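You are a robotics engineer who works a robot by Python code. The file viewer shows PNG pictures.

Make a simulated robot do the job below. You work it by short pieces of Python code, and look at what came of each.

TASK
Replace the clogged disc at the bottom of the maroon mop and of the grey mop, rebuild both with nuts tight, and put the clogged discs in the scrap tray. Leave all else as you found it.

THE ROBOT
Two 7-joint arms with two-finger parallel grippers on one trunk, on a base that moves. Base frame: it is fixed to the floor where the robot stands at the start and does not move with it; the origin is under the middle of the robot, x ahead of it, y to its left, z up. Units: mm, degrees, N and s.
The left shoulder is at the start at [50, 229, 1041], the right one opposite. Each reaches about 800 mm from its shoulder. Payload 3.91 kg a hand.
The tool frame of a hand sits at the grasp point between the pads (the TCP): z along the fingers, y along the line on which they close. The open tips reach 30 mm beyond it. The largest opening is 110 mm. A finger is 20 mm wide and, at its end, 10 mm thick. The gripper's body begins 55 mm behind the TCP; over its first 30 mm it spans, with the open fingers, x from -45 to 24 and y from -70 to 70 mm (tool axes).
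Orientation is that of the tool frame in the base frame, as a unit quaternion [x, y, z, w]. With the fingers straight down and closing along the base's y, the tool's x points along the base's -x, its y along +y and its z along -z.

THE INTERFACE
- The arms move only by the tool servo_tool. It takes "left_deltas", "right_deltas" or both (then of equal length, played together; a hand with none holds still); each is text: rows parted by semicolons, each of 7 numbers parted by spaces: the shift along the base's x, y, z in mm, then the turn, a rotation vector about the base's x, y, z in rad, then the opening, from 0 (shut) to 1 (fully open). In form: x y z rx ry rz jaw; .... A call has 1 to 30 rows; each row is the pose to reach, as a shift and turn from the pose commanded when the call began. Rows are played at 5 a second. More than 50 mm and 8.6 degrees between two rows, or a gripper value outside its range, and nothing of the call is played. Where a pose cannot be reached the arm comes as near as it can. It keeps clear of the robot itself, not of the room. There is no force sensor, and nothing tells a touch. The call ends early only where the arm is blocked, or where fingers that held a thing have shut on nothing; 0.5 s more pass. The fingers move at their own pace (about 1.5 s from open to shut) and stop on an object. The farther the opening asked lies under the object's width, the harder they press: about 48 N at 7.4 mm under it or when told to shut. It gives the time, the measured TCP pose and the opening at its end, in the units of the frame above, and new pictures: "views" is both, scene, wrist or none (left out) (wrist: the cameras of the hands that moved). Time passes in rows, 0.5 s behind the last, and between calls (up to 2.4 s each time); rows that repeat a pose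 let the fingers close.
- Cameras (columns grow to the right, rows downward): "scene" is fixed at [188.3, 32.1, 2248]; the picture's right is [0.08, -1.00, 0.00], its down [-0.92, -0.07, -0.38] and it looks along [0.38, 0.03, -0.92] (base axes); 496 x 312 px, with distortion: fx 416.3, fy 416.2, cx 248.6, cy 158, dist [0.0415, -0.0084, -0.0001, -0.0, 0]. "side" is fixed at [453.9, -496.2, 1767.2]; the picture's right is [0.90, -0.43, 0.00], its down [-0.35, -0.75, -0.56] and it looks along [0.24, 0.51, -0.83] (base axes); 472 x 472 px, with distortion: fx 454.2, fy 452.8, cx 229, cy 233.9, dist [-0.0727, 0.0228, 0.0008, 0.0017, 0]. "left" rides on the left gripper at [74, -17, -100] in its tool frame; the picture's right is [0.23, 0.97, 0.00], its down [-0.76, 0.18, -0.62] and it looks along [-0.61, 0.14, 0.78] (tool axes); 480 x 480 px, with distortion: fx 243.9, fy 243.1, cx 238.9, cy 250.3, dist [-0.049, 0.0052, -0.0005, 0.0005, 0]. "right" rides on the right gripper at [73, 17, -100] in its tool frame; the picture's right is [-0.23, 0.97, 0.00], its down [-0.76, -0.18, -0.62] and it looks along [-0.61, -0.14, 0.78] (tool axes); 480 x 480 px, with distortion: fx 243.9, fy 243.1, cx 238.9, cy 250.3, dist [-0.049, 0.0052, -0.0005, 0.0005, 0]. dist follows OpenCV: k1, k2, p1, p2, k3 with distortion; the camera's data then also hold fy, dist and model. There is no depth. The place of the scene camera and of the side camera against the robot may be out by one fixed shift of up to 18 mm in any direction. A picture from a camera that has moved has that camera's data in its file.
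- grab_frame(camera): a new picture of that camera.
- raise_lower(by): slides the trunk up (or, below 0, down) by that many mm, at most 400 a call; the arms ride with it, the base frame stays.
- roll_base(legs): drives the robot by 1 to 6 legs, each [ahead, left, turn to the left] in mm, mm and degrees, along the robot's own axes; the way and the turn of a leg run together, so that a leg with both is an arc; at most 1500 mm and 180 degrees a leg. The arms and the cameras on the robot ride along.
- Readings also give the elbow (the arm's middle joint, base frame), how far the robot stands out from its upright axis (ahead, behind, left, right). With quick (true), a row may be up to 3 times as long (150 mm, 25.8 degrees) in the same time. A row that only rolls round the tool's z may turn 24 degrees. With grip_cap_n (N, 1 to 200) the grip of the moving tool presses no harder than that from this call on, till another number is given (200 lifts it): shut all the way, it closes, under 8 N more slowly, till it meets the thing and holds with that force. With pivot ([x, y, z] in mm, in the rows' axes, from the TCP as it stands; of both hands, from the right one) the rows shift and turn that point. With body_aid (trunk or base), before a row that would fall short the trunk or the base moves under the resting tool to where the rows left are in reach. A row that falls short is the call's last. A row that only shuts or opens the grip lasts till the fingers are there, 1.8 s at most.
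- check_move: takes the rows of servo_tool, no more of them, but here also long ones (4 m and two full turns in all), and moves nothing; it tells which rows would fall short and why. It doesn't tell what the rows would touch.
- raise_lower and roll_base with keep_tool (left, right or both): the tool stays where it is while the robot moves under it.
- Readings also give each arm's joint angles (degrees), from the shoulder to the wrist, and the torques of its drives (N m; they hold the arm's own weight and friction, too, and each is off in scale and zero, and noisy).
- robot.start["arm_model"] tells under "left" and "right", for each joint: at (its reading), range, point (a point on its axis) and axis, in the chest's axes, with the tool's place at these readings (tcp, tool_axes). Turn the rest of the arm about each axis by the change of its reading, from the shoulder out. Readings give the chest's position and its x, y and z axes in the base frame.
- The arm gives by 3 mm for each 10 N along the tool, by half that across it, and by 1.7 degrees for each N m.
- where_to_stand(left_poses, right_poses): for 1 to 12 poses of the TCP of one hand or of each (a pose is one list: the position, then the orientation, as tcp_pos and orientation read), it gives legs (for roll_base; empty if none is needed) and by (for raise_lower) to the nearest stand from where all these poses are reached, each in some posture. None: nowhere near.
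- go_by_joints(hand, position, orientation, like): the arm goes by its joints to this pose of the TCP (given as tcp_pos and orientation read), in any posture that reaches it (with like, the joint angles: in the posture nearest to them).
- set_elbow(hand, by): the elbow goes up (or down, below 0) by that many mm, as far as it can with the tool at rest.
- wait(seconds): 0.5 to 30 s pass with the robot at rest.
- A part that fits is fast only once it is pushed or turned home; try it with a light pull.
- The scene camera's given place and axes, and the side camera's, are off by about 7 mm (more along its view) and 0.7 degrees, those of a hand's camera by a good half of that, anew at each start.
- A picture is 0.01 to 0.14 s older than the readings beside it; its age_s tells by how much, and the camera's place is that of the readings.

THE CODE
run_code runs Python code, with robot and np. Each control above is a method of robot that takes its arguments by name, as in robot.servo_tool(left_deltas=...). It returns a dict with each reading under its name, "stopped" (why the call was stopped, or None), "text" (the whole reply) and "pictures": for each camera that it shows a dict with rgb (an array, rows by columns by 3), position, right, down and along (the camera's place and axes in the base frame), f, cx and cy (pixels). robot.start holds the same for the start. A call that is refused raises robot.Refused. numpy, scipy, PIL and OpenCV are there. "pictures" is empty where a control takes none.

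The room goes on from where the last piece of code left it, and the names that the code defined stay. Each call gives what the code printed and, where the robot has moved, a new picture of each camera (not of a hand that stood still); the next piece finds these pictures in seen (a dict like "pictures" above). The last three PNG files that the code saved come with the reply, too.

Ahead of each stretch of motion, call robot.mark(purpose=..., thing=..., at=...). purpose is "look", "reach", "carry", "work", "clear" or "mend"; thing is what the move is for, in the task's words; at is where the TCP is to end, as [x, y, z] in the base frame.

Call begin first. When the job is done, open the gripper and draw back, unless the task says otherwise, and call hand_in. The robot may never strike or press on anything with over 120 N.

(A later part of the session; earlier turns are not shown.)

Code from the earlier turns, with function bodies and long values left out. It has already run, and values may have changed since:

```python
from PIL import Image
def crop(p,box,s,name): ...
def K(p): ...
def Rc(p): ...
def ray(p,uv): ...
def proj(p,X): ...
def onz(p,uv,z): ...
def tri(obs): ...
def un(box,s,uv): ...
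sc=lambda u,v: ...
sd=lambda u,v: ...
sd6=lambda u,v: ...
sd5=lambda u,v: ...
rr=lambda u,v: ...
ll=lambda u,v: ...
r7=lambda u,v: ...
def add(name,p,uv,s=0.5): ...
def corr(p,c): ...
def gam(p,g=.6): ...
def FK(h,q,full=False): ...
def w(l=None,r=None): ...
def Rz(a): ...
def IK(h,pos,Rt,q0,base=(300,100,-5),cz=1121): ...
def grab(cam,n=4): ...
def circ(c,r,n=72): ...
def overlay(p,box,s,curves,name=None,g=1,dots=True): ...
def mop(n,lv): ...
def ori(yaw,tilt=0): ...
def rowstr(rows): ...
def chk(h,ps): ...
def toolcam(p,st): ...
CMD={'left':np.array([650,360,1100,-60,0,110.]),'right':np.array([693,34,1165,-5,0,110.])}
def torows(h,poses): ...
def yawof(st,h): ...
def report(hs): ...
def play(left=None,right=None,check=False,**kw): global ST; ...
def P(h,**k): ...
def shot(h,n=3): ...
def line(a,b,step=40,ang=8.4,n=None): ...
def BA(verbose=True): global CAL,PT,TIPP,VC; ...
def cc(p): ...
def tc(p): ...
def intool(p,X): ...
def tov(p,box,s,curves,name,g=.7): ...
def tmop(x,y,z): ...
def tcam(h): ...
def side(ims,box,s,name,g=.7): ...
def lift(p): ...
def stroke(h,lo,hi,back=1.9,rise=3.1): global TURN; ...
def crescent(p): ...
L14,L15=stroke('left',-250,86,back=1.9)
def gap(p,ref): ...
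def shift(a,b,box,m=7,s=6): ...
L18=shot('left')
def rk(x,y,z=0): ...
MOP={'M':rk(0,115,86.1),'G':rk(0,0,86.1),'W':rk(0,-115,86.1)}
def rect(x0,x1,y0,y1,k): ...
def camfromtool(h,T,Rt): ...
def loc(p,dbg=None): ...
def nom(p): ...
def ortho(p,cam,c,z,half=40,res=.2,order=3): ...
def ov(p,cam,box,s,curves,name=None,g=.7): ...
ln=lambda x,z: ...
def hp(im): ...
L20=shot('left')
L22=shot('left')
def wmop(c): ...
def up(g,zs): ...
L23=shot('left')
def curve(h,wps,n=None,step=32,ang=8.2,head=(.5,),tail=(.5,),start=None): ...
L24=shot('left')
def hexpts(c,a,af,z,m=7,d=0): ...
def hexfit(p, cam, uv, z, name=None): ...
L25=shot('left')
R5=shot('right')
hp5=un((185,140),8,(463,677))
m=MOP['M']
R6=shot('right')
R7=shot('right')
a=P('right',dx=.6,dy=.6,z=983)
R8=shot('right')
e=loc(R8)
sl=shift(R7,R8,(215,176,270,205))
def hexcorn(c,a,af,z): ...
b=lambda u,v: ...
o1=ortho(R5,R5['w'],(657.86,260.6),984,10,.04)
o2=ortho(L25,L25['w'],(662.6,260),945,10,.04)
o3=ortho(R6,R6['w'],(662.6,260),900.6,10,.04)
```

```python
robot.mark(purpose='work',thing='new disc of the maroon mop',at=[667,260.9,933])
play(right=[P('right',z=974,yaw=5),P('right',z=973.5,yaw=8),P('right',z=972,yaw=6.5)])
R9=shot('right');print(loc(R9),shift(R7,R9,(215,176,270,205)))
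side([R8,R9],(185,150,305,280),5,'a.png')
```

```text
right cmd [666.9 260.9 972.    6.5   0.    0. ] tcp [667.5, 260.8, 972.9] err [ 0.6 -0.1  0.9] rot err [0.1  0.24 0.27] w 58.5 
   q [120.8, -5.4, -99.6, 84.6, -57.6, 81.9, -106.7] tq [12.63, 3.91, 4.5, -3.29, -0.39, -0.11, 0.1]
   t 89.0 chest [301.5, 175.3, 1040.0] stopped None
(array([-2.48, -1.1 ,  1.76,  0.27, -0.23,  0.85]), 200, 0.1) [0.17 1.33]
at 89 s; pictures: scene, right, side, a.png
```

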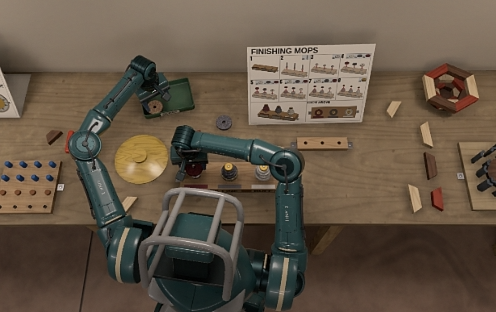

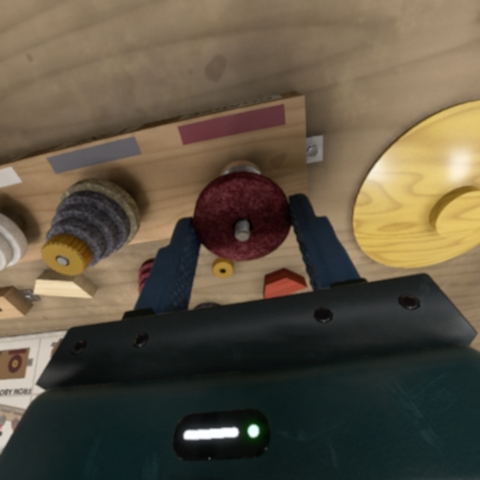

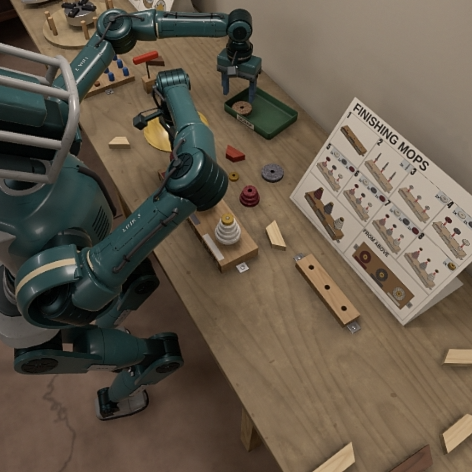

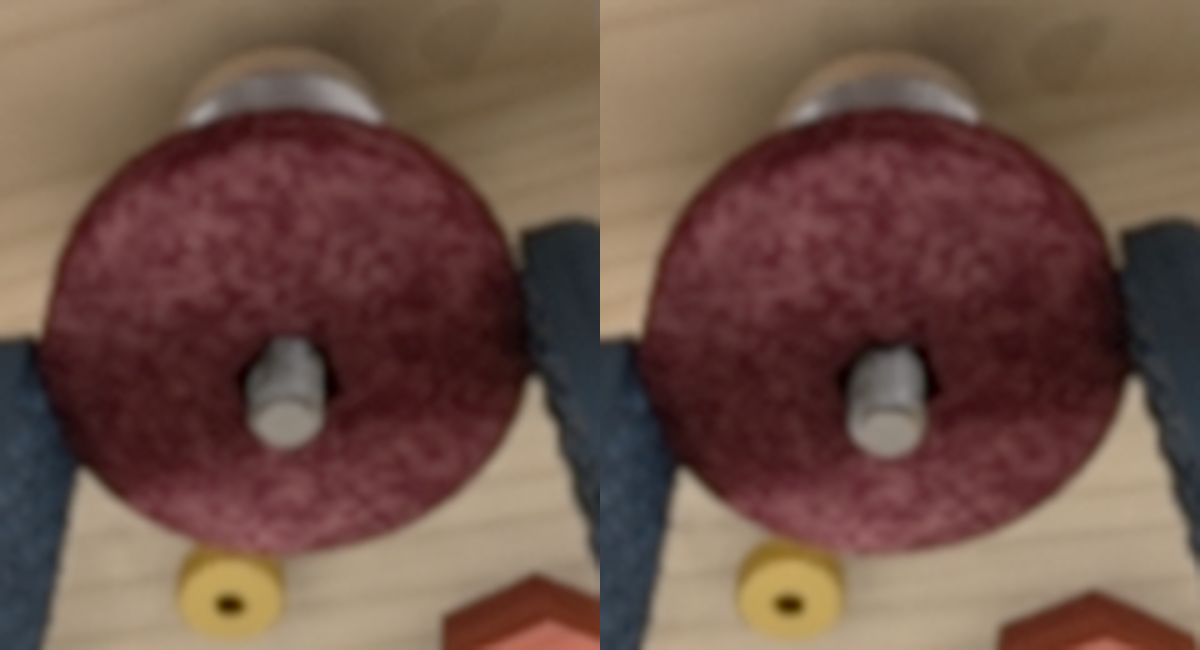

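```python
play(right=up(CMD['right'],[970,968,966]))
R10=shot('right');e=loc(R10);print(e,shift(R7,R10,(215,176,270,205)),shift(R7,R10,(215,245,235,258)))
side([R9,R10],(185,150,305,280),5,'a.png')
```

```text
right cmd [666.9 260.9 966.    6.5   0.    0. ] tcp [665.7, 260.9, 966.9] err [-1.2 -0.   0.9] rot err [-0.13  0.22  0.04] w 58.5 
   q [120.4, -5.6, -100.1, 85.1, -58.1, 81.1, -106.0] tq [12.22, 3.06, 4.9, -2.92, -0.14, -0.31, 0.05]
   t 89.9 chest [301.6, 175.2, 1040.0] stopped None
(array([-2.53, -0.79,  1.46,  0.28, -0.15,  0.03]), 193, 0.1) [0.17 1.33] [ 0.67 -0.5 ]
at 90 s; pictures: scene, right, side, a.png
```

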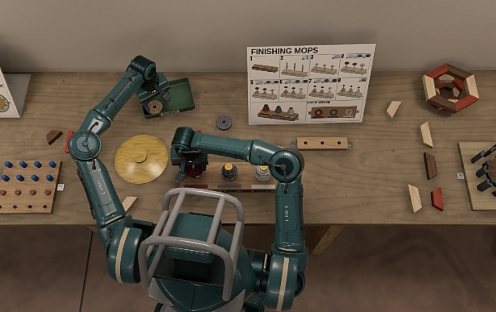

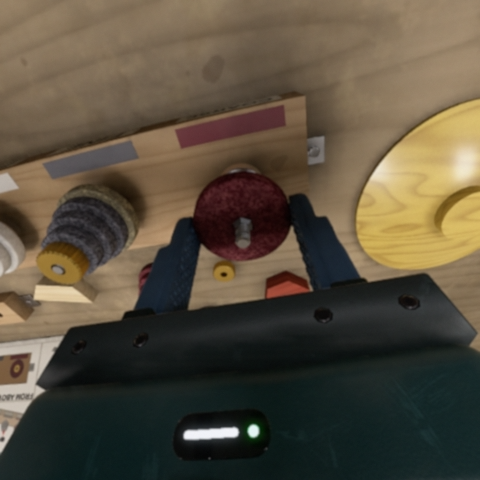

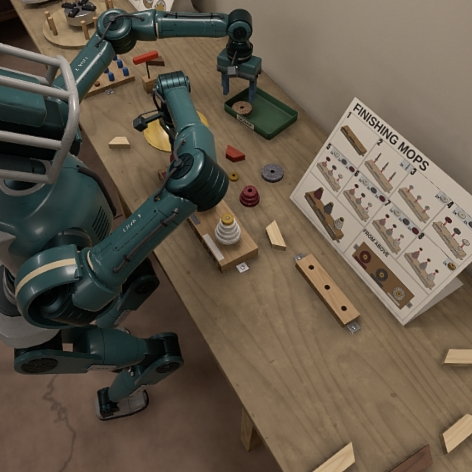

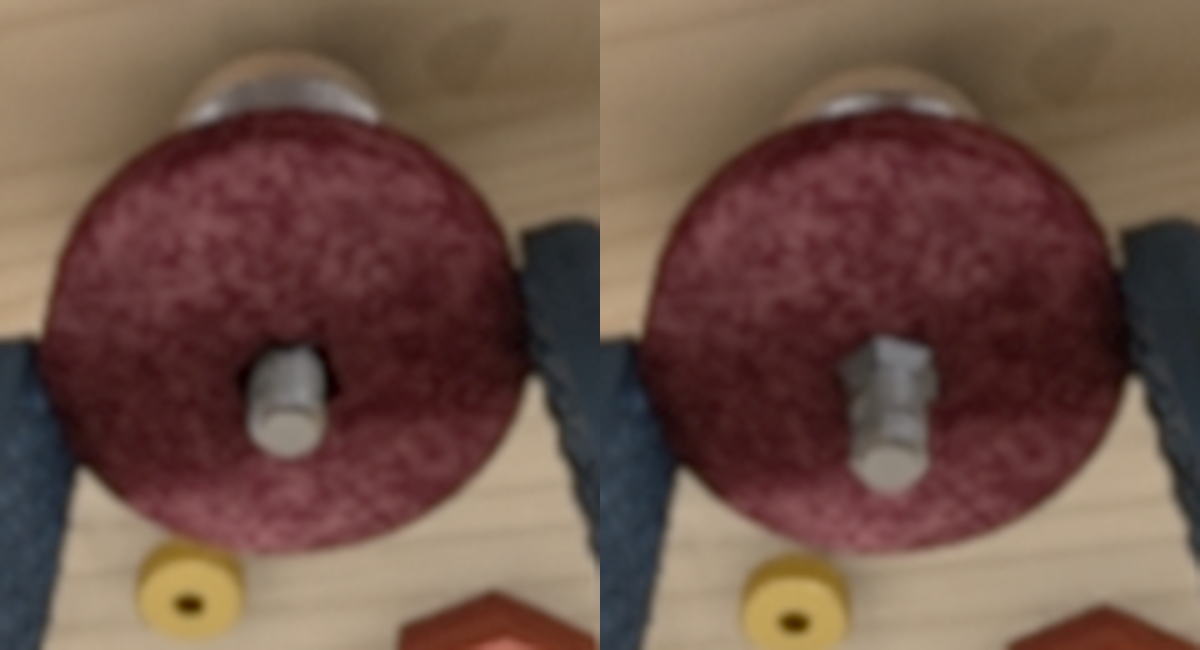

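```python
a=P('right',z=932.3);o=a.copy();o[5]=76
play(right=up(CMD['right'],[960,951,942,936,933.5,932.3])+[o])
R11=shot('right');print(loc(R11))
ov(R11,R11['w'],(175,155,315,305),6,[wmop(MOP['M'])[i] for i in(0,6,7)],'a.png');
```

```text
right cmd [666.9 260.9 932.3   6.5   0.   76. ] tcp [667.7, 260.8, 933.4] err [ 0.8 -0.1  1.1] rot err [-0.23 -0.01  0.27] w 75.9 
   q [118.5, -6.5, -103.5, 86.8, -59.9, 76.9, -105.4] tq [13.27, 4.06, 5.22, -2.26, -0.11, -0.14, 0.1]
   t 91.6 chest [301.4, 175.7, 1040.1] stopped None
(array([-0.83,  0.42,  0.75,  0.06, -0.29,  0.17]), 163, 0.1)
at 92 s; pictures: scene, right, side, a.png
```

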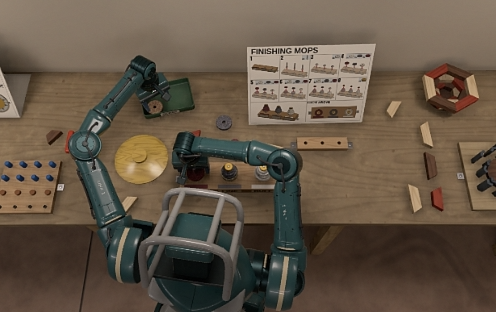

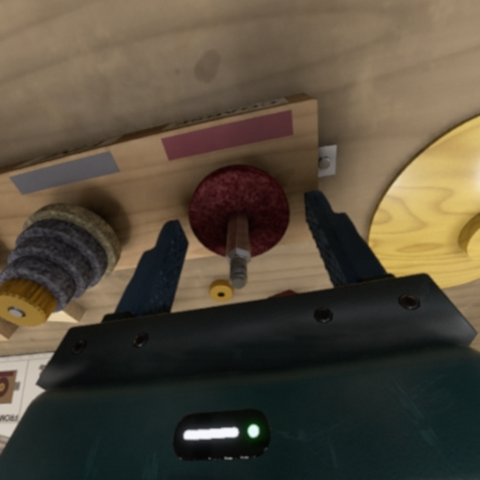

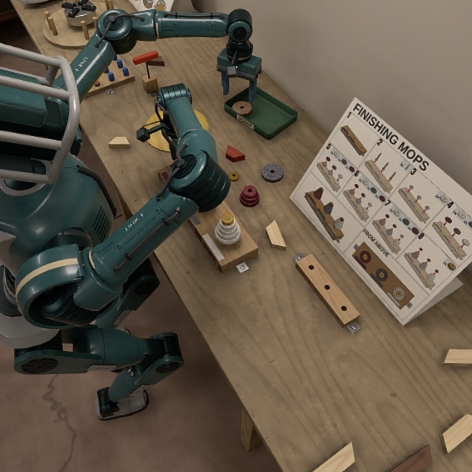

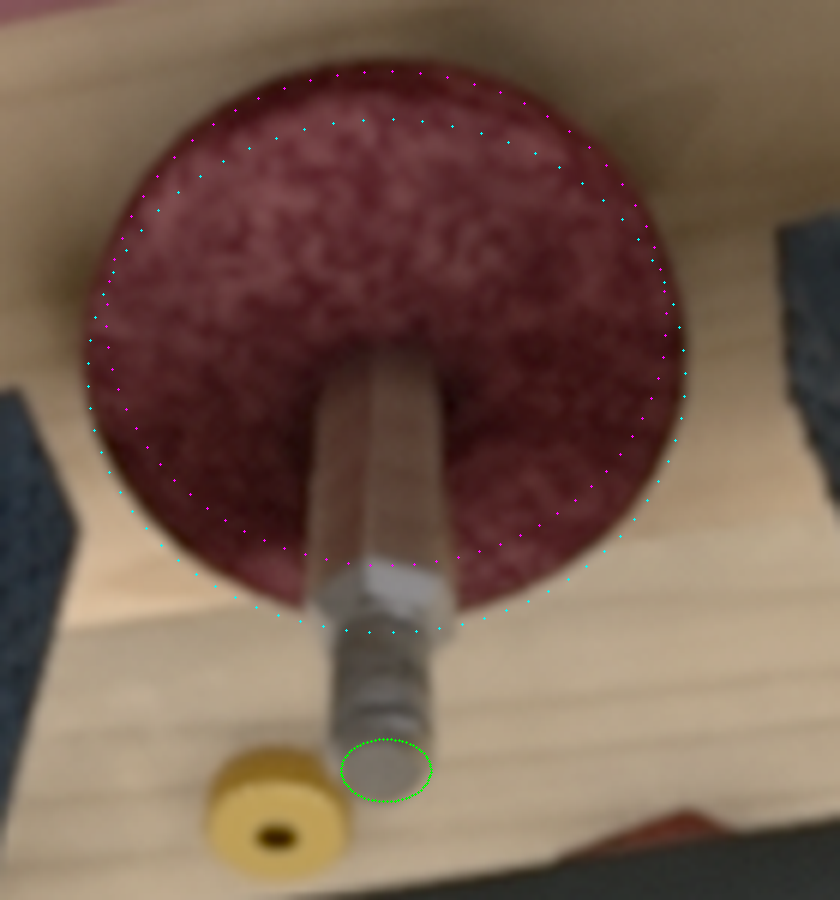

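```python
rp=curve('right',[[665,260.5,1005,6.5,0,76],[665,200,1030,6,0,72],[660,0,1035,5,0,68],[655,-100,1030,5,0,68]],step=42)
lp=curve('left',[[870,300,965,65,0,68],[805,152,945,85,0,68],[797,140,910,86,0,68],[797,140,873,86,0,68]],step=30,head=(.2,.3,.4,.6,.8),tail=(.7,.35))
print(len(lp),len(rp));play(left=lp,right=rp,check=True)
robot.mark(purpose='reach',thing='upper three discs of the maroon mop',at=[797,140,873])
play(left=lp,right=rp)
L28=shot('left');h,im=hexfit(L28,tcam('left'),(243.5,255),-4.4)
print(shift(L24,L28,(215,185,275,275)))
Image.fromarray(gam({'rgb':ortho(R11,R11['w'],(662.6,260),945,10,.025)})).save('a.png')
```

```text
16 12
16 every row is in reach
left cmd [797. 140. 873.  86.   0.  68.] tcp [794.7, 139.0, 873.2] err [-2.3 -1.   0.2] rot err [ 0.16 -0.01 -0.3 ] w 68.2 
   q [114.8, 5.3, -122.5, 78.4, 122.5, -69.0, 150.1] tq [14.37, 1.85, 5.13, -3.23, 0.09, -0.03, 0.04]
right cmd [ 655. -100. 1030.    5.    0.   68.] tcp [654.8, -101.1, 1028.6] err [-0.2 -1.1 -1.4] rot err [-0.23 -0.01  0.04] w 69.2 
   q [128.9, 57.0, -102.5, 112.7, -62.9, 100.8, -133.8] tq [10.75, -3.67, 5.27, -2.04, -0.07, -0.09, 0.09]
   t 95.2 chest [301.4, 175.7, 1040.5] stopped None
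hex [-2.26 -1.57] z -4.4 corner angle 14.9 af 11.36 score -0.62
[-4.33 -0.17]
at 95 s; pictures: scene, right, left, side, a.png
```

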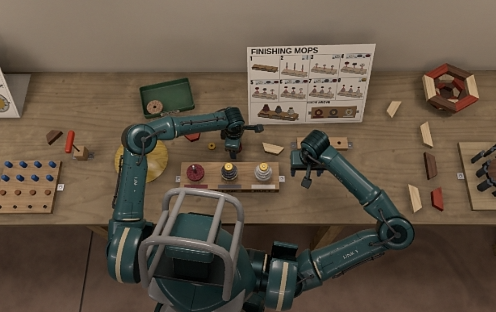

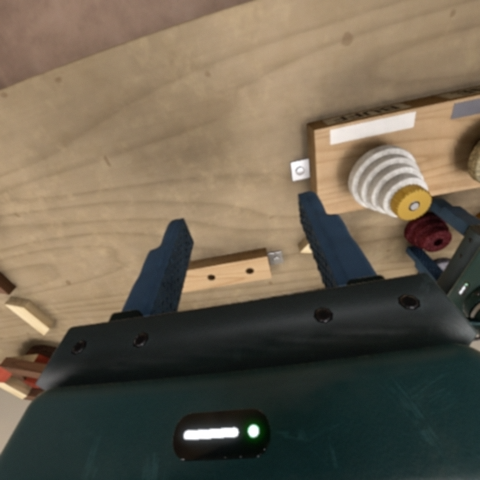

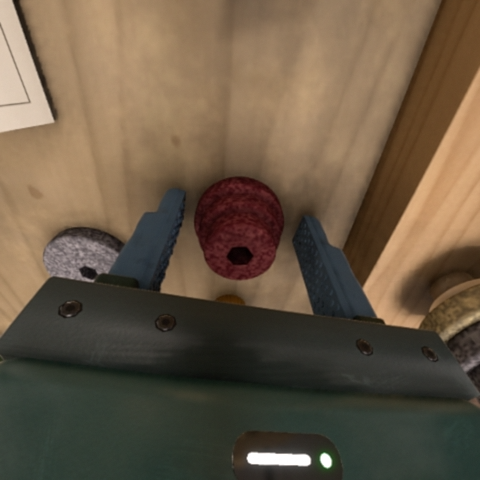

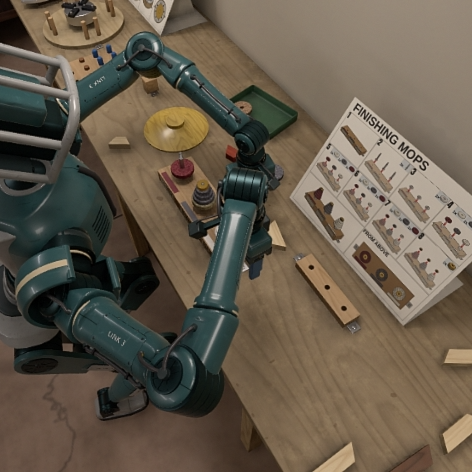

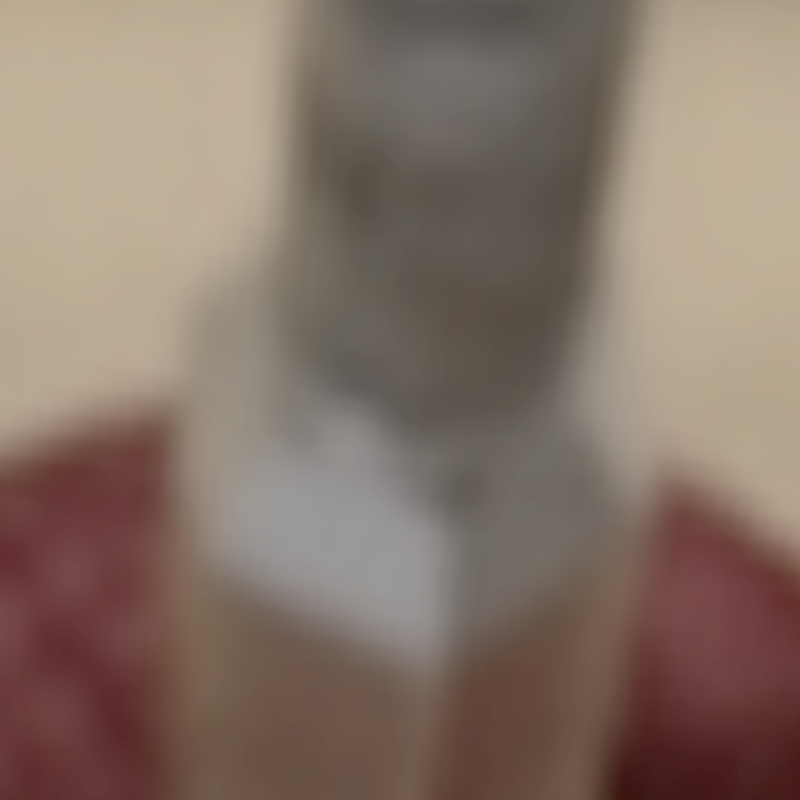

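```python
robot.mark(purpose='carry',thing='upper three discs of the maroon mop',at=[662.8,260,944])
a=P('left',dx=1.7,dy=.8,jaw=62);g=a.copy();g[5]=0
pa=curve('left',[[798,141,915,86,0,0],[775,165,985,85.5,0,0],[700,245,1018,84.5,0,0],[663,260.3,1008,84,0,0],[663,260.3,998,84,0,0]],start=g,step=26,head=(.2,.4,.7),tail=(.7,.45,.25,.12))
play(left=[a,g]+pa)
L29=shot('left');print(loc(L29),L29['T'])
h,im=hexfit(L29,tcam('left'),(243.5,255),-4.4);h,im=hexfit(L29,L29['w'],(243.5,255),L29['T'][2]+4.4)
ov(L29,L29['w'],(170,125,320,290),6,wmop(MOP['M'])[-2:],'a.png');
```

```text
left cmd [663.  260.3 998.   84.    0.    0. ] tcp [661.7, 259.9, 998.1] err [-1.3 -0.4  0.1] rot err [ 0.26  0.23 -0.08] w 50.5 
   q [139.9, 33.0, -117.3, 116.1, 128.7, -77.8, 157.4] tq [9.52, -0.83, 4.65, -3.6, -0.01, 0.11, 0.12]
   t 99.8 chest [301.4, 175.7, 1040.3] stopped None
(array([-2.17, -0.95,  0.95,  0.04,  0.06,  0.15]), 124, 0.1) [660.83 259.35 998.95]
hex [-1.22 -0.42] z -4.4 corner angle 13.0 af 11.35 score -0.62
hex [661.38 260.52] z 1003.3543695791026 corner angle 11.2 af 11.35 score -0.62
at 100 s; pictures: scene, left, side, a.png
```

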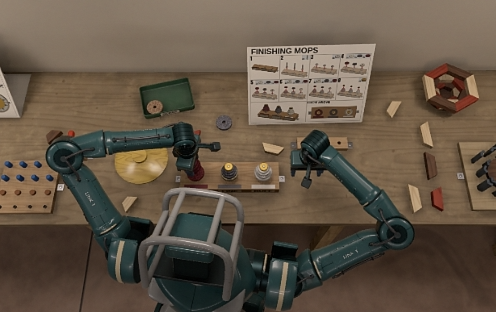

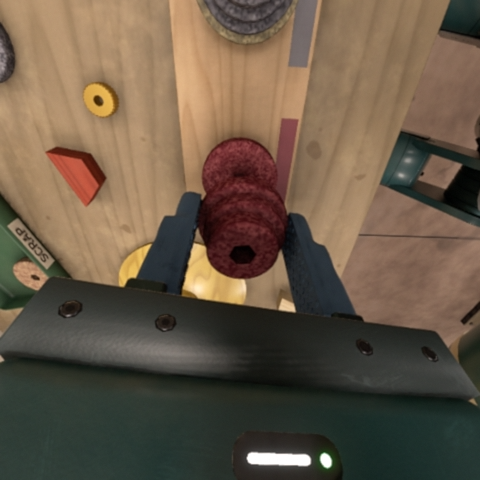

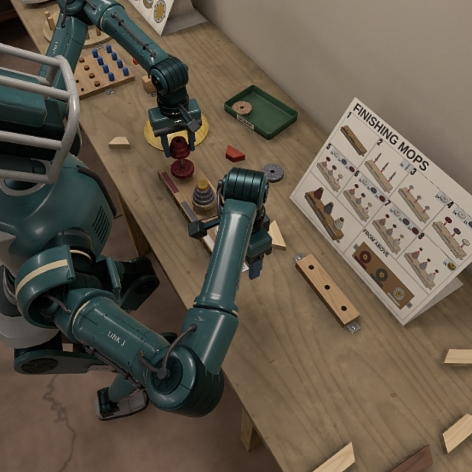

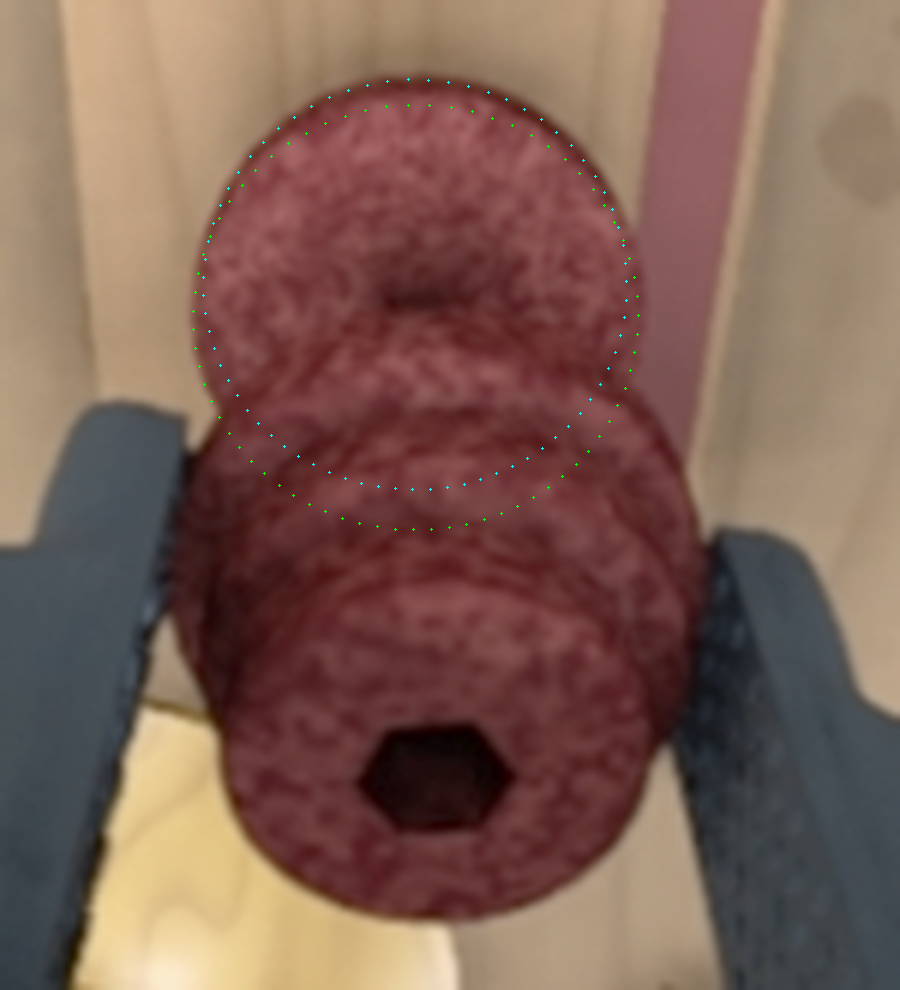

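```python
print(shift(L23,L29,(222,182,265,194)),shift(L23,L29,(222,200,265,212)),shift(L23,L29,(222,224,265,244)))
robot.mark(purpose='work',thing='upper three discs of the maroon mop',at=[664,260,944])
a=P('left',dx=1.3,dy=-.2,z=996)
play(left=[a]+up(a,[993,989,985,981]))
L30=shot('left');print(loc(L30),L30['T'])
print(shift(L29,L30,(222,182,265,194)),shift(L29,L30,(222,200,265,212)),shift(L29,L30,(222,224,265,244)))
```

```text
[-0.67  0.67] [0.33 0.67] [-2.17 -0.17]
left cmd [664.3 260.1 981.   84.    0.    0. ] tcp [664.5, 260.0, 980.6] err [ 0.2 -0.1 -0.4] rot err [ 0.26  0.23 -0.08] w 50.5 
   q [138.2, 32.8, -118.4, 117.2, 126.5, -75.6, 158.1] tq [10.42, 0.14, 4.83, -3.07, 0.01, 0.12, 0.13]
   t 101.3 chest [301.4, 175.7, 1040.3] stopped None
(array([-0.72, -1.12,  0.24,  0.02,  0.05,  0.14]), 118, 0.2) [663.58 258.98 981.24]
[0. 0.] [0. 0.] [0. 0.]
at 101 s; pictures: scene, left, side
```

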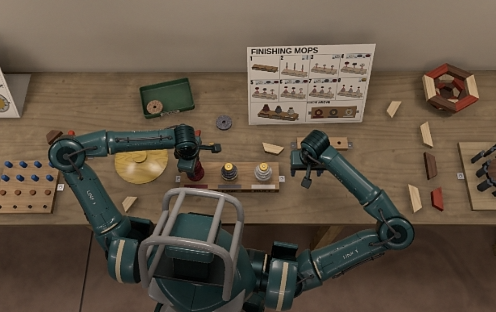

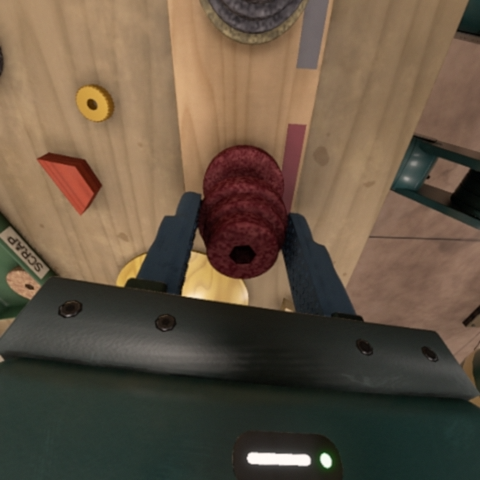

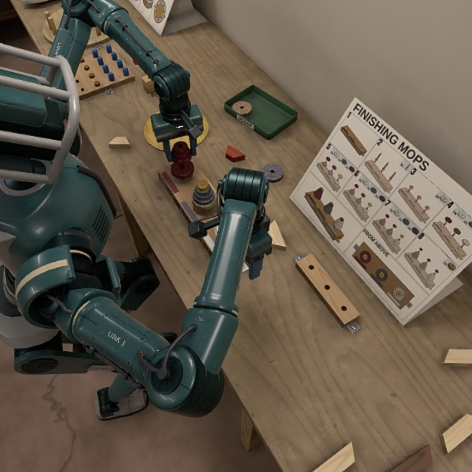

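```python
x=663.6
play(left=[P('left',x=x,z=z,yaw=y) for z,y in[(978,85),(976,85.5),(974.5,83.5),(972.5,82.5)]])
L31=shot('left');print(loc(L31),L31['T'])
print(shift(L29,L31,(222,182,265,194)),shift(L29,L31,(222,200,265,212)),shift(L29,L31,(222,224,265,244)))
```

```text
left cmd [663.6 260.1 972.5  82.5   0.    0. ] tcp [663.8, 259.5, 971.3] err [ 0.2 -0.6 -1.2] rot err [0.09 0.08 0.28] w 50.5 
   q [137.3, 33.1, -118.7, 118.3, 125.2, -74.6, 157.6] tq [9.62, 0.12, 5.18, -3.1, -0.04, 0.0, 0.05]
   t 102.3 chest [301.5, 175.7, 1040.3] stopped None
(array([-0.76, -0.43,  0.37, -0.01,  0.04,  0.85]), 115, 0.19) [662.84 259.67 972.87]
[0. 0.] [0. 0.] [0. 0.]
at 102 s; pictures: scene, left, side
```

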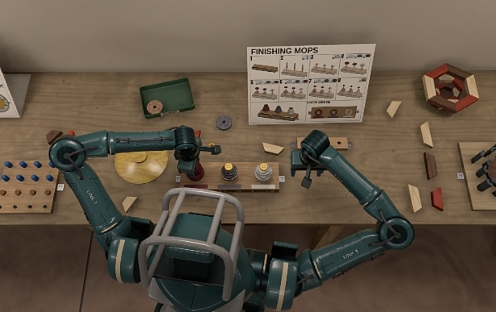

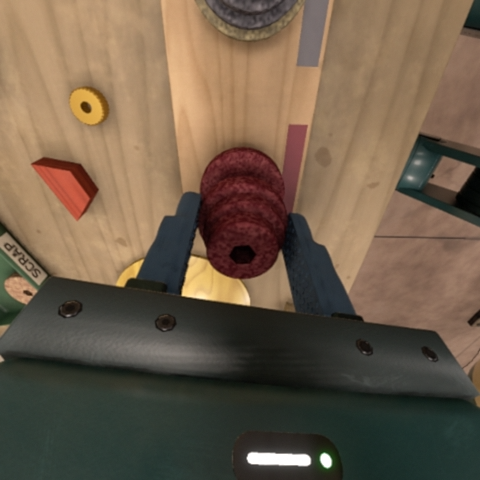

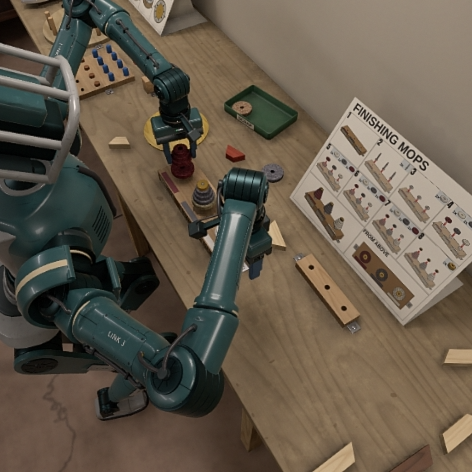

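```python
play(left=[P('left',z=z,yaw=y) for z,y in[(968,83),(964,83.5),(960,83.5),(956,83),(952,82.5),(948.5,82.5),(945.5,83),(943.8,83)]])
L32=shot('left');print(loc(L32),L32['T'])
print(shift(L29,L32,(222,182,265,194)),shift(L29,L32,(222,200,265,212)),shift(L29,L32,(222,224,265,240)))
side([L22,L32],(185,150,305,290),5.5,'a.png')
```

```text
left cmd [663.6 260.1 943.8  83.    0.    0. ] tcp [664.7, 258.7, 944.7] err [ 1.1 -1.4  0.9] rot err [0.26 0.23 0.19] w 50.5 
   q [135.2, 31.8, -121.3, 119.9, 122.2, -70.5, 159.5] tq [9.54, 0.01, 4.48, -2.49, -0.07, 0.43, 0.14]
   t 104.4 chest [301.7, 175.4, 1041.0] stopped None
(array([-0.76, -1.67,  0.91,  0.14,  0.07,  0.23]), 104, 0.19) [662.84 258.43 944.71]
[0. 0.] [-0.83  0.33] [1.5 1. ]
at 104 s; pictures: scene, left, side, a.png
```

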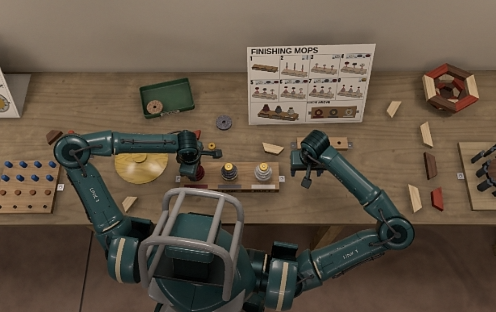

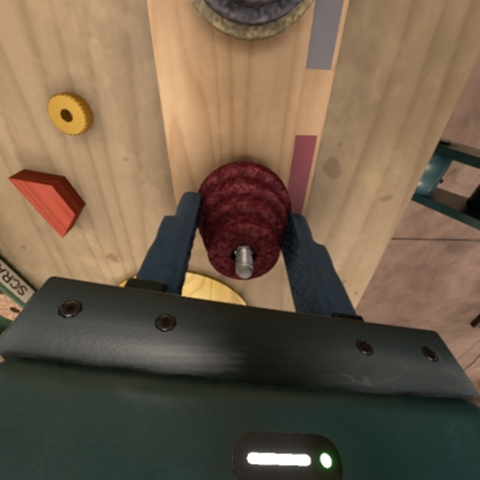

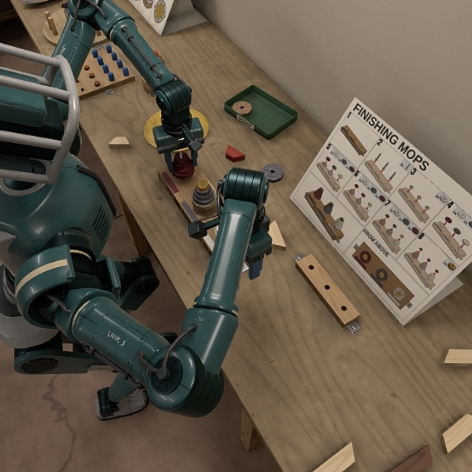

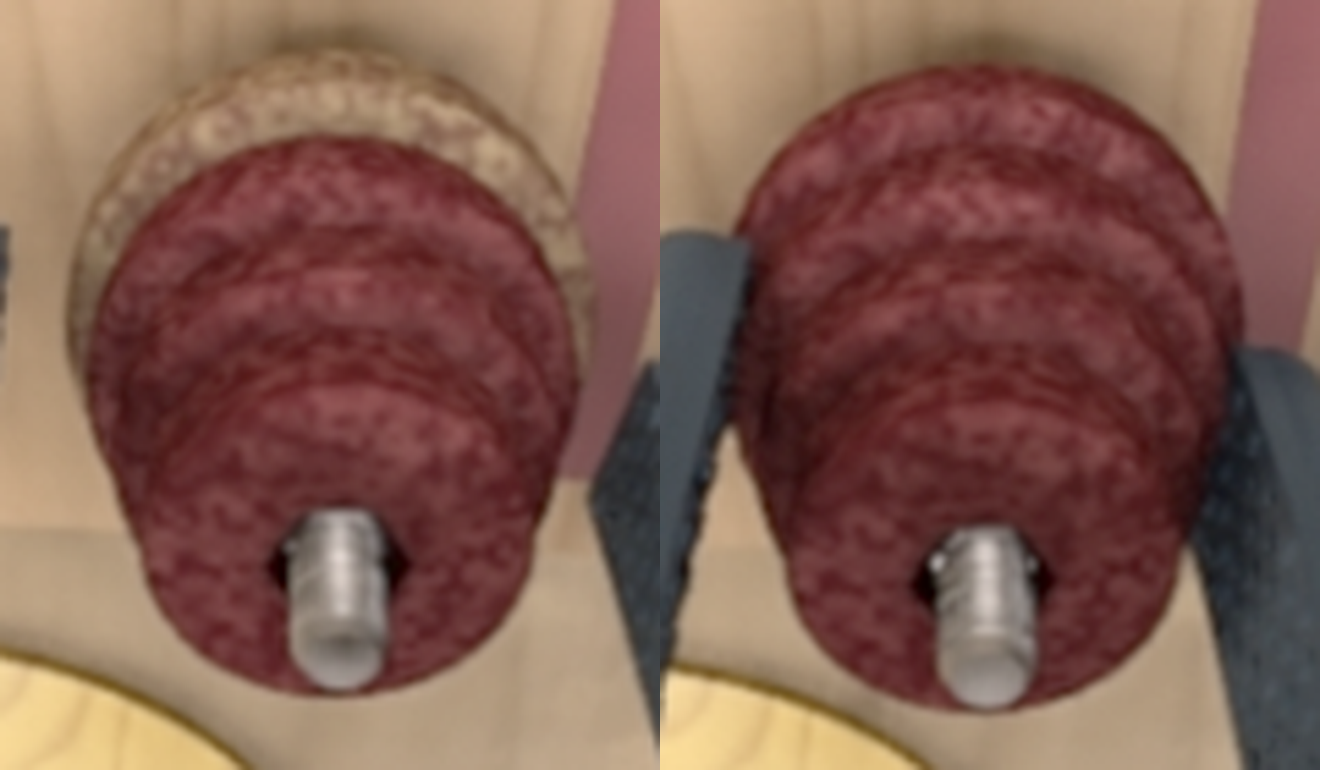

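```python
robot.mark(purpose='clear',thing='upper three discs of the maroon mop',at=[663.6,260.1,1000])
play(left=[P('left',jaw=66)])
L33=shot('left');print(loc(L33),L33['T'])
robot.mark(purpose='reach',thing='nut of the maroon mop',at=[790,225,873.5])
play(left=curve('left',[[663.6,260.1,998,83,0,66],[705,250,1016,84,0,56],[772,230,975,85,0,44],[790,225,905,86,0,42],[790,225,873.5,86,0,42]],step=32,tail=(.6,.3)))
L34=shot('left');print(shift(L20,L34,(222,200,265,245)))
side([L20,L34],(195,170,295,260),4,'a.png');ov(L33,L33['w'],(215,225,275,290),9,wmop(MOP['M'])[:2],'b.png');
```

```text
left cmd [663.6 260.1 943.8  83.    0.   66. ] tcp [663.9, 259.2, 942.5] err [ 0.3 -0.9 -1.3] rot err [-0.24  0.1   0.03] w 66.5 
   q [135.1, 32.3, -121.4, 120.3, 121.9, -70.0, 159.5] tq [10.05, 0.15, 4.78, -2.84, 0.0, 0.1, 0.1]
   t 104.9 chest [301.8, 175.3, 1040.9] stopped None
(array([-0.67, -1.84, -0.  , -0.02,  0.06,  0.18]), 100, 0.2) [662.93 258.26 943.8 ]
left cmd [790.  225.  873.5  86.    0.   42. ] tcp [790.6, 224.4, 872.5] err [ 0.6 -0.6 -1. ] rot err [ 0.09  0.24 -0.13] w 42.7 
   q [117.8, 19.5, -124.6, 90.9, 118.0, -67.7, 148.4] tq [14.14, 0.56, 5.29, -2.75, 0.03, 0.07, 0.08]
   t 107.5 chest [301.8, 175.5, 1040.6] stopped None
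[-3.   1.5]
at 108 s; pictures: scene, left, side, a.png, b.png
```

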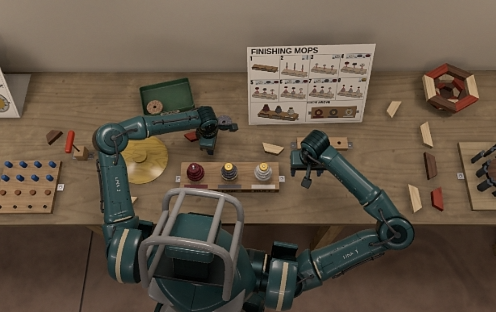

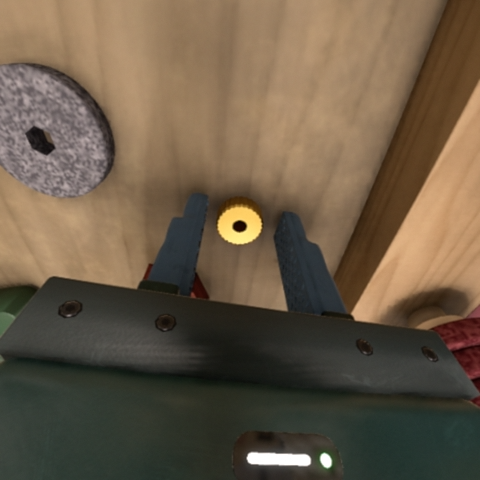

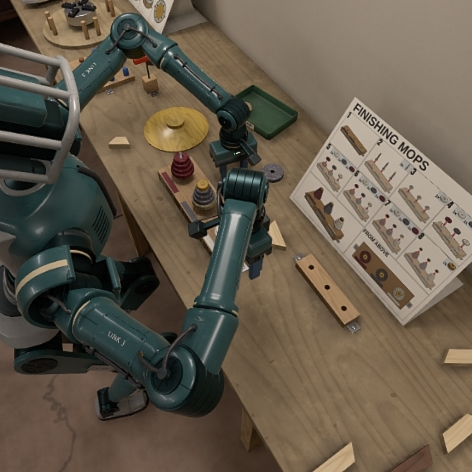

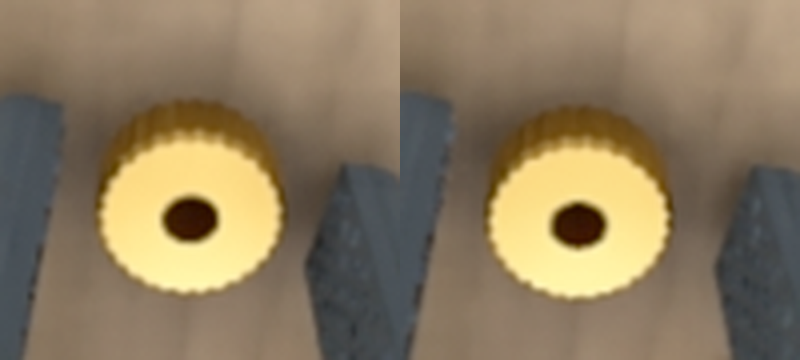

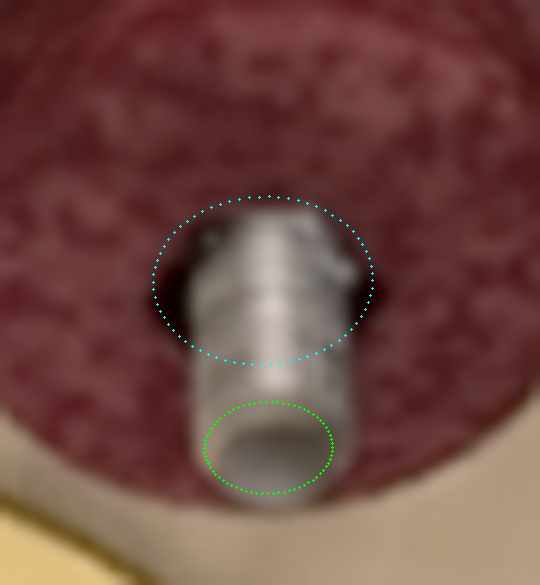

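```python
def darkc(p,c=(242,226),r=11):
    c=np.array(c,float);I=p['rgb'][...,0].astype(float);V,U=np.mgrid[:480,:480]
    for i in range(3):
        m=np.hypot(U-c[0],V-c[1])<r;hi=np.percentile(I[m],80);lo=np.percentile(I[m],10);w=np.clip((.8*hi+.2*lo-I)/(.6*(hi-lo)),0,1)*m;c=np.array([(w*U).sum(),(w*V).sum()])/w.sum()
    return c
for p in(L15,L18,L20,L34): print(darkc(p),onz(tcam('left'),darkc(p),20.3))
tipM=onz(L33['w'],un((215,225),9,(275,467)),961.6);print(tipM)
n=onz(tcam('left'),darkc(L34),20.3);d=ori(86).apply([n[0],n[1],0]);print(d)
robot.mark(purpose='carry',thing='nut of the maroon mop',at=[663.6,261,990])
a=P('left',dx=d[0]*.8,dy=d[1]*.8,jaw=36);g=a.copy();g[5]=0
pa=curve('left',[[791,226,905,86,0,0],[772,232,975,86,0,0],[705,252,1014,86,0,0],[663.8,261.3,1007,86,0,0],[663.8,261.3,997,86,0,0]],start=g,step=34,head=(.4,),tail=(.6,.3,.12))
play(left=[a,g]+pa,grip_cap_n=200)
L35=shot('left');print(loc(L35),L35['T']);c=darkc(L35);print(onz(tcam('left'),c,20.3),onz(L35['w'],c,L35['T'][2]-20.3))
print('ref at removal',onz(L18['w'],darkc(L18),L18['T'][2]-20.3))
ov(L35,L35['w'],(190,130,300,255),7,wmop(MOP['M'])[2:],'a.png');
```

```text
[242.06 226.85] [-0.86 -0.16 20.3 ]
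[242.32 224.67] [ 0.61 -0.36 20.3 ]
[242.17 224.39] [ 0.77 -0.49 20.3 ]
[239.2  225.85] [-0.56 -1.91 20.3 ]
[662.13 261.17 961.6 ]
[1.94 0.43 0.  ]
left cmd [663.8 261.3 997.   86.    0.    0. ] tcp [665.5, 262.2, 997.0] err [1.7 0.9 0. ] rot err [ 0.09  0.24 -0.13] w 25.6 
   q [139.7, 33.3, -117.8, 116.2, 128.2, -77.4, 158.9] tq [9.38, -0.35, 3.98, -2.59, -0.02, 0.14, 0.16]
   t 110.5 chest [301.0, 175.1, 1040.9] stopped None
(array([-0.38, -0.36,  0.07, -0.03,  0.02,  0.08]), 136, 0.1) [663.42 260.94 997.07]
[ 0.87 -0.44 20.3 ] [663.79 260.03 976.77]
ref at removal [663.57 258.6  974.42]
at 111 s; pictures: scene, left, side, a.png
```

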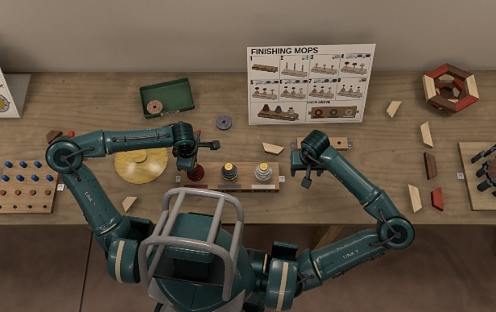

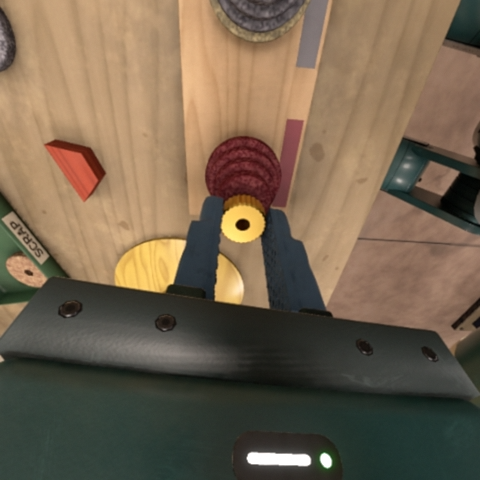

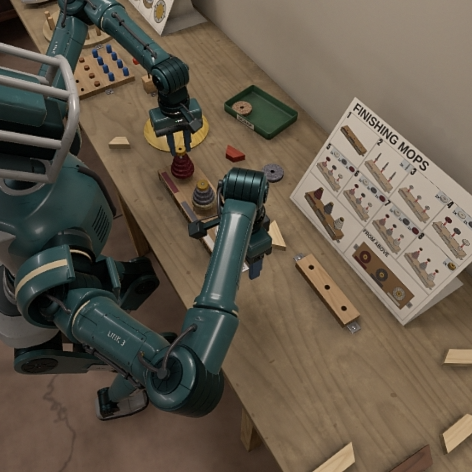

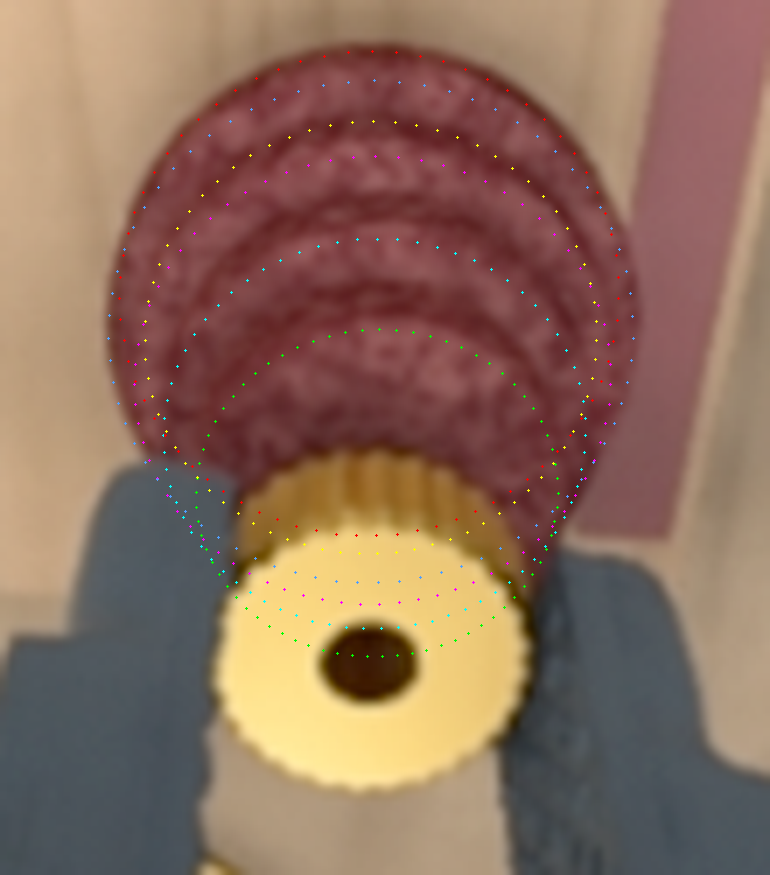

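```python
robot.mark(purpose='work',thing='nut of the maroon mop',at=[662.8,261.8,982])
a=P('left',dx=-1.1,dy=.6,z=995.5)
play(left=[a]+up(a,[993.5,991,988.5]))
L36=shot('left');print(loc(L36),L36['T']);c=darkc(L36);print(onz(tcam('left'),c,20.3),onz(L36['w'],c,L36['T'][2]-20.3))
side([L35,L36],(205,170,285,255),5,'a.png',.5)
```

```text
left cmd [662.7 261.9 988.5  86.    0.    0. ] tcp [664.3, 260.8, 996.5] err [ 1.6 -1.1  8. ] rot err [-0.26 -0.4  -0.05] w 25.8 
   q [139.7, 33.4, -117.7, 116.6, 127.8, -76.9, 159.3] tq [3.89, -2.28, 0.42, 1.02, 0.42, 0.09, 0.16]
   t 111.5 chest [300.7, 175.7, 1042.2] stopped None
(array([ 0.5 , -2.02,  8.57, -0.13,  0.  ,  0.07]), 135, 0.11) [663.2  259.88 997.07]
[ 0.86 -0.44 20.3 ] [663.58 258.94 976.77]
at 112 s; pictures: scene, side, a.png
```

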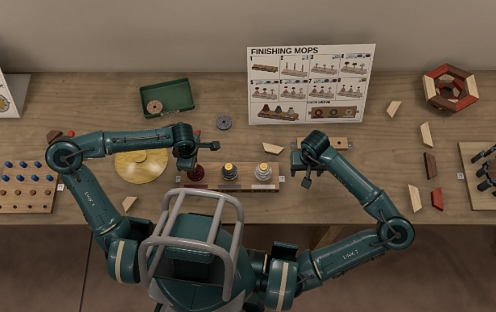

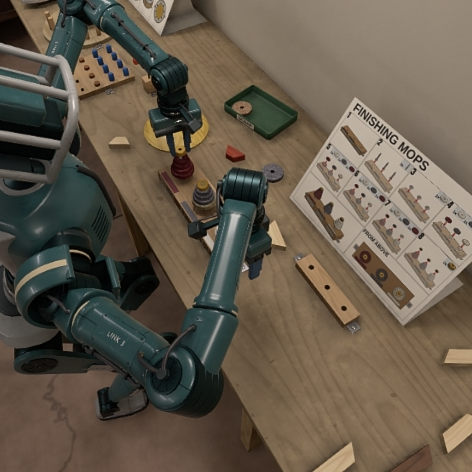

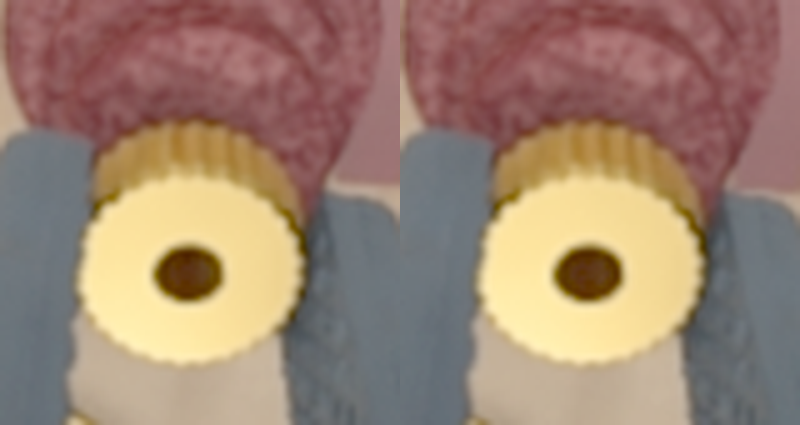

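```python
play(left=[P('left',y=261,z=z,yaw=y) for z,y in[(996.5,86),(996.5,80),(995.5,72),(994.8,64),(994.3,56)]])
L37=shot('left');print(loc(L37),L37['T']);c=darkc(L37);print(onz(tcam('left'),c,23),onz(L37['w'],c,L37['T'][2]-23))
ov(L37,L37['w'],(190,130,300,255),6,wmop(MOP['M'])[2:],'a.png');
```

```text
left cmd [662.7 261.  994.3  56.    0.    0. ] tcp [663.1, 259.6, 994.6] err [ 0.4 -1.4  0.3] rot err [ 0.01 -0.26  0.05] w 25.7 
   q [135.4, 35.0, -112.6, 116.9, 125.0, -80.2, 132.1] tq [9.77, -0.35, 5.23, -3.33, -0.02, -0.01, 0.08]
   t 112.9 chest [301.0, 176.5, 1041.1] stopped None
(array([-0.81, -0.86,  1.03, -0.07, -0.07,  1.1 ]), 149, 0.12) [661.89 260.14 995.33]
[-1.1  -0.04 23.  ] [662.55 261.01 972.33]
at 113 s; pictures: scene, left, side, a.png
```

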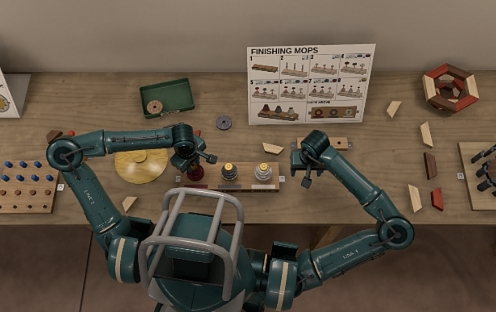

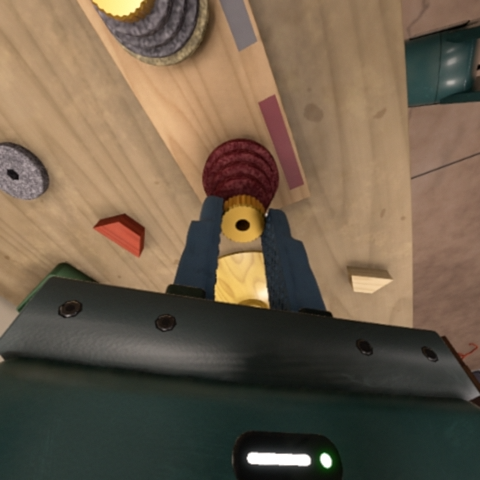

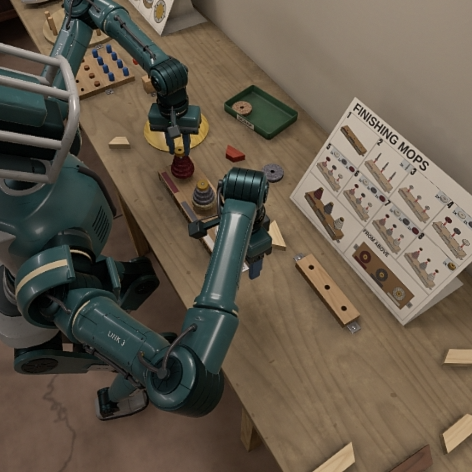

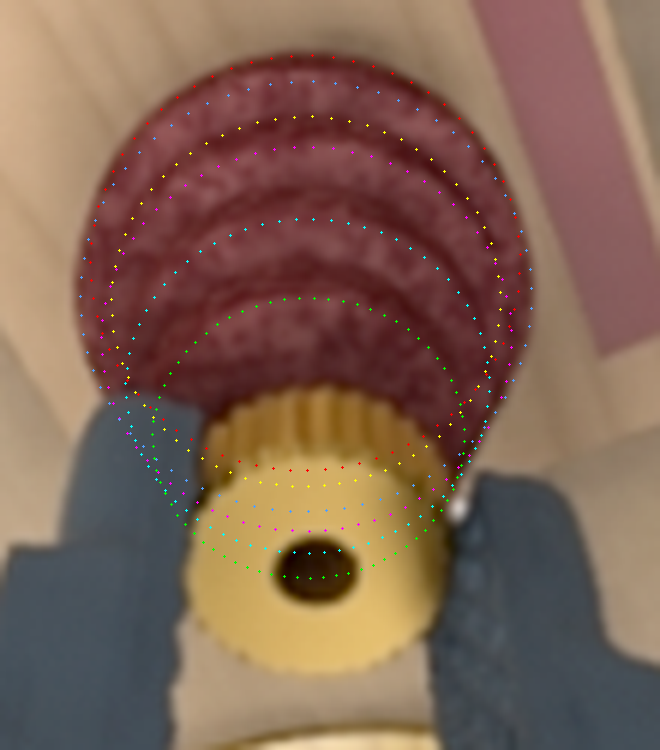

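```python
play(left=line(CMD['left'],P('left',x=663.1,z=989.5,yaw=16)))
L38=shot('left');print(loc(L38),L38['T']);c=darkc(L38);print(onz(tcam('left'),c,23),onz(L38['w'],c,L38['T'][2]-23))
```

```text
left cmd [663.1 261.  989.5  16.    0.    0. ] tcp [662.3, 260.5, 989.6] err [-0.8 -0.5  0.1] rot err [-0.21 -0.15 -0.02] w 25.7 
   q [129.1, 36.9, -106.1, 117.3, 121.1, -84.0, 95.2] tq [10.27, -0.3, 5.25, -2.97, 0.11, -0.02, 0.12]
   t 114.2 chest [301.0, 176.6, 1041.0] stopped None
(array([-1.95, -1.56,  0.81,  0.08, -0.56,  0.33]), 188, 0.1) [661.15 259.44 990.31]
[-1.07  0.   23.  ] [662.4  259.78 967.31]
at 114 s; pictures: scene, left, side
```

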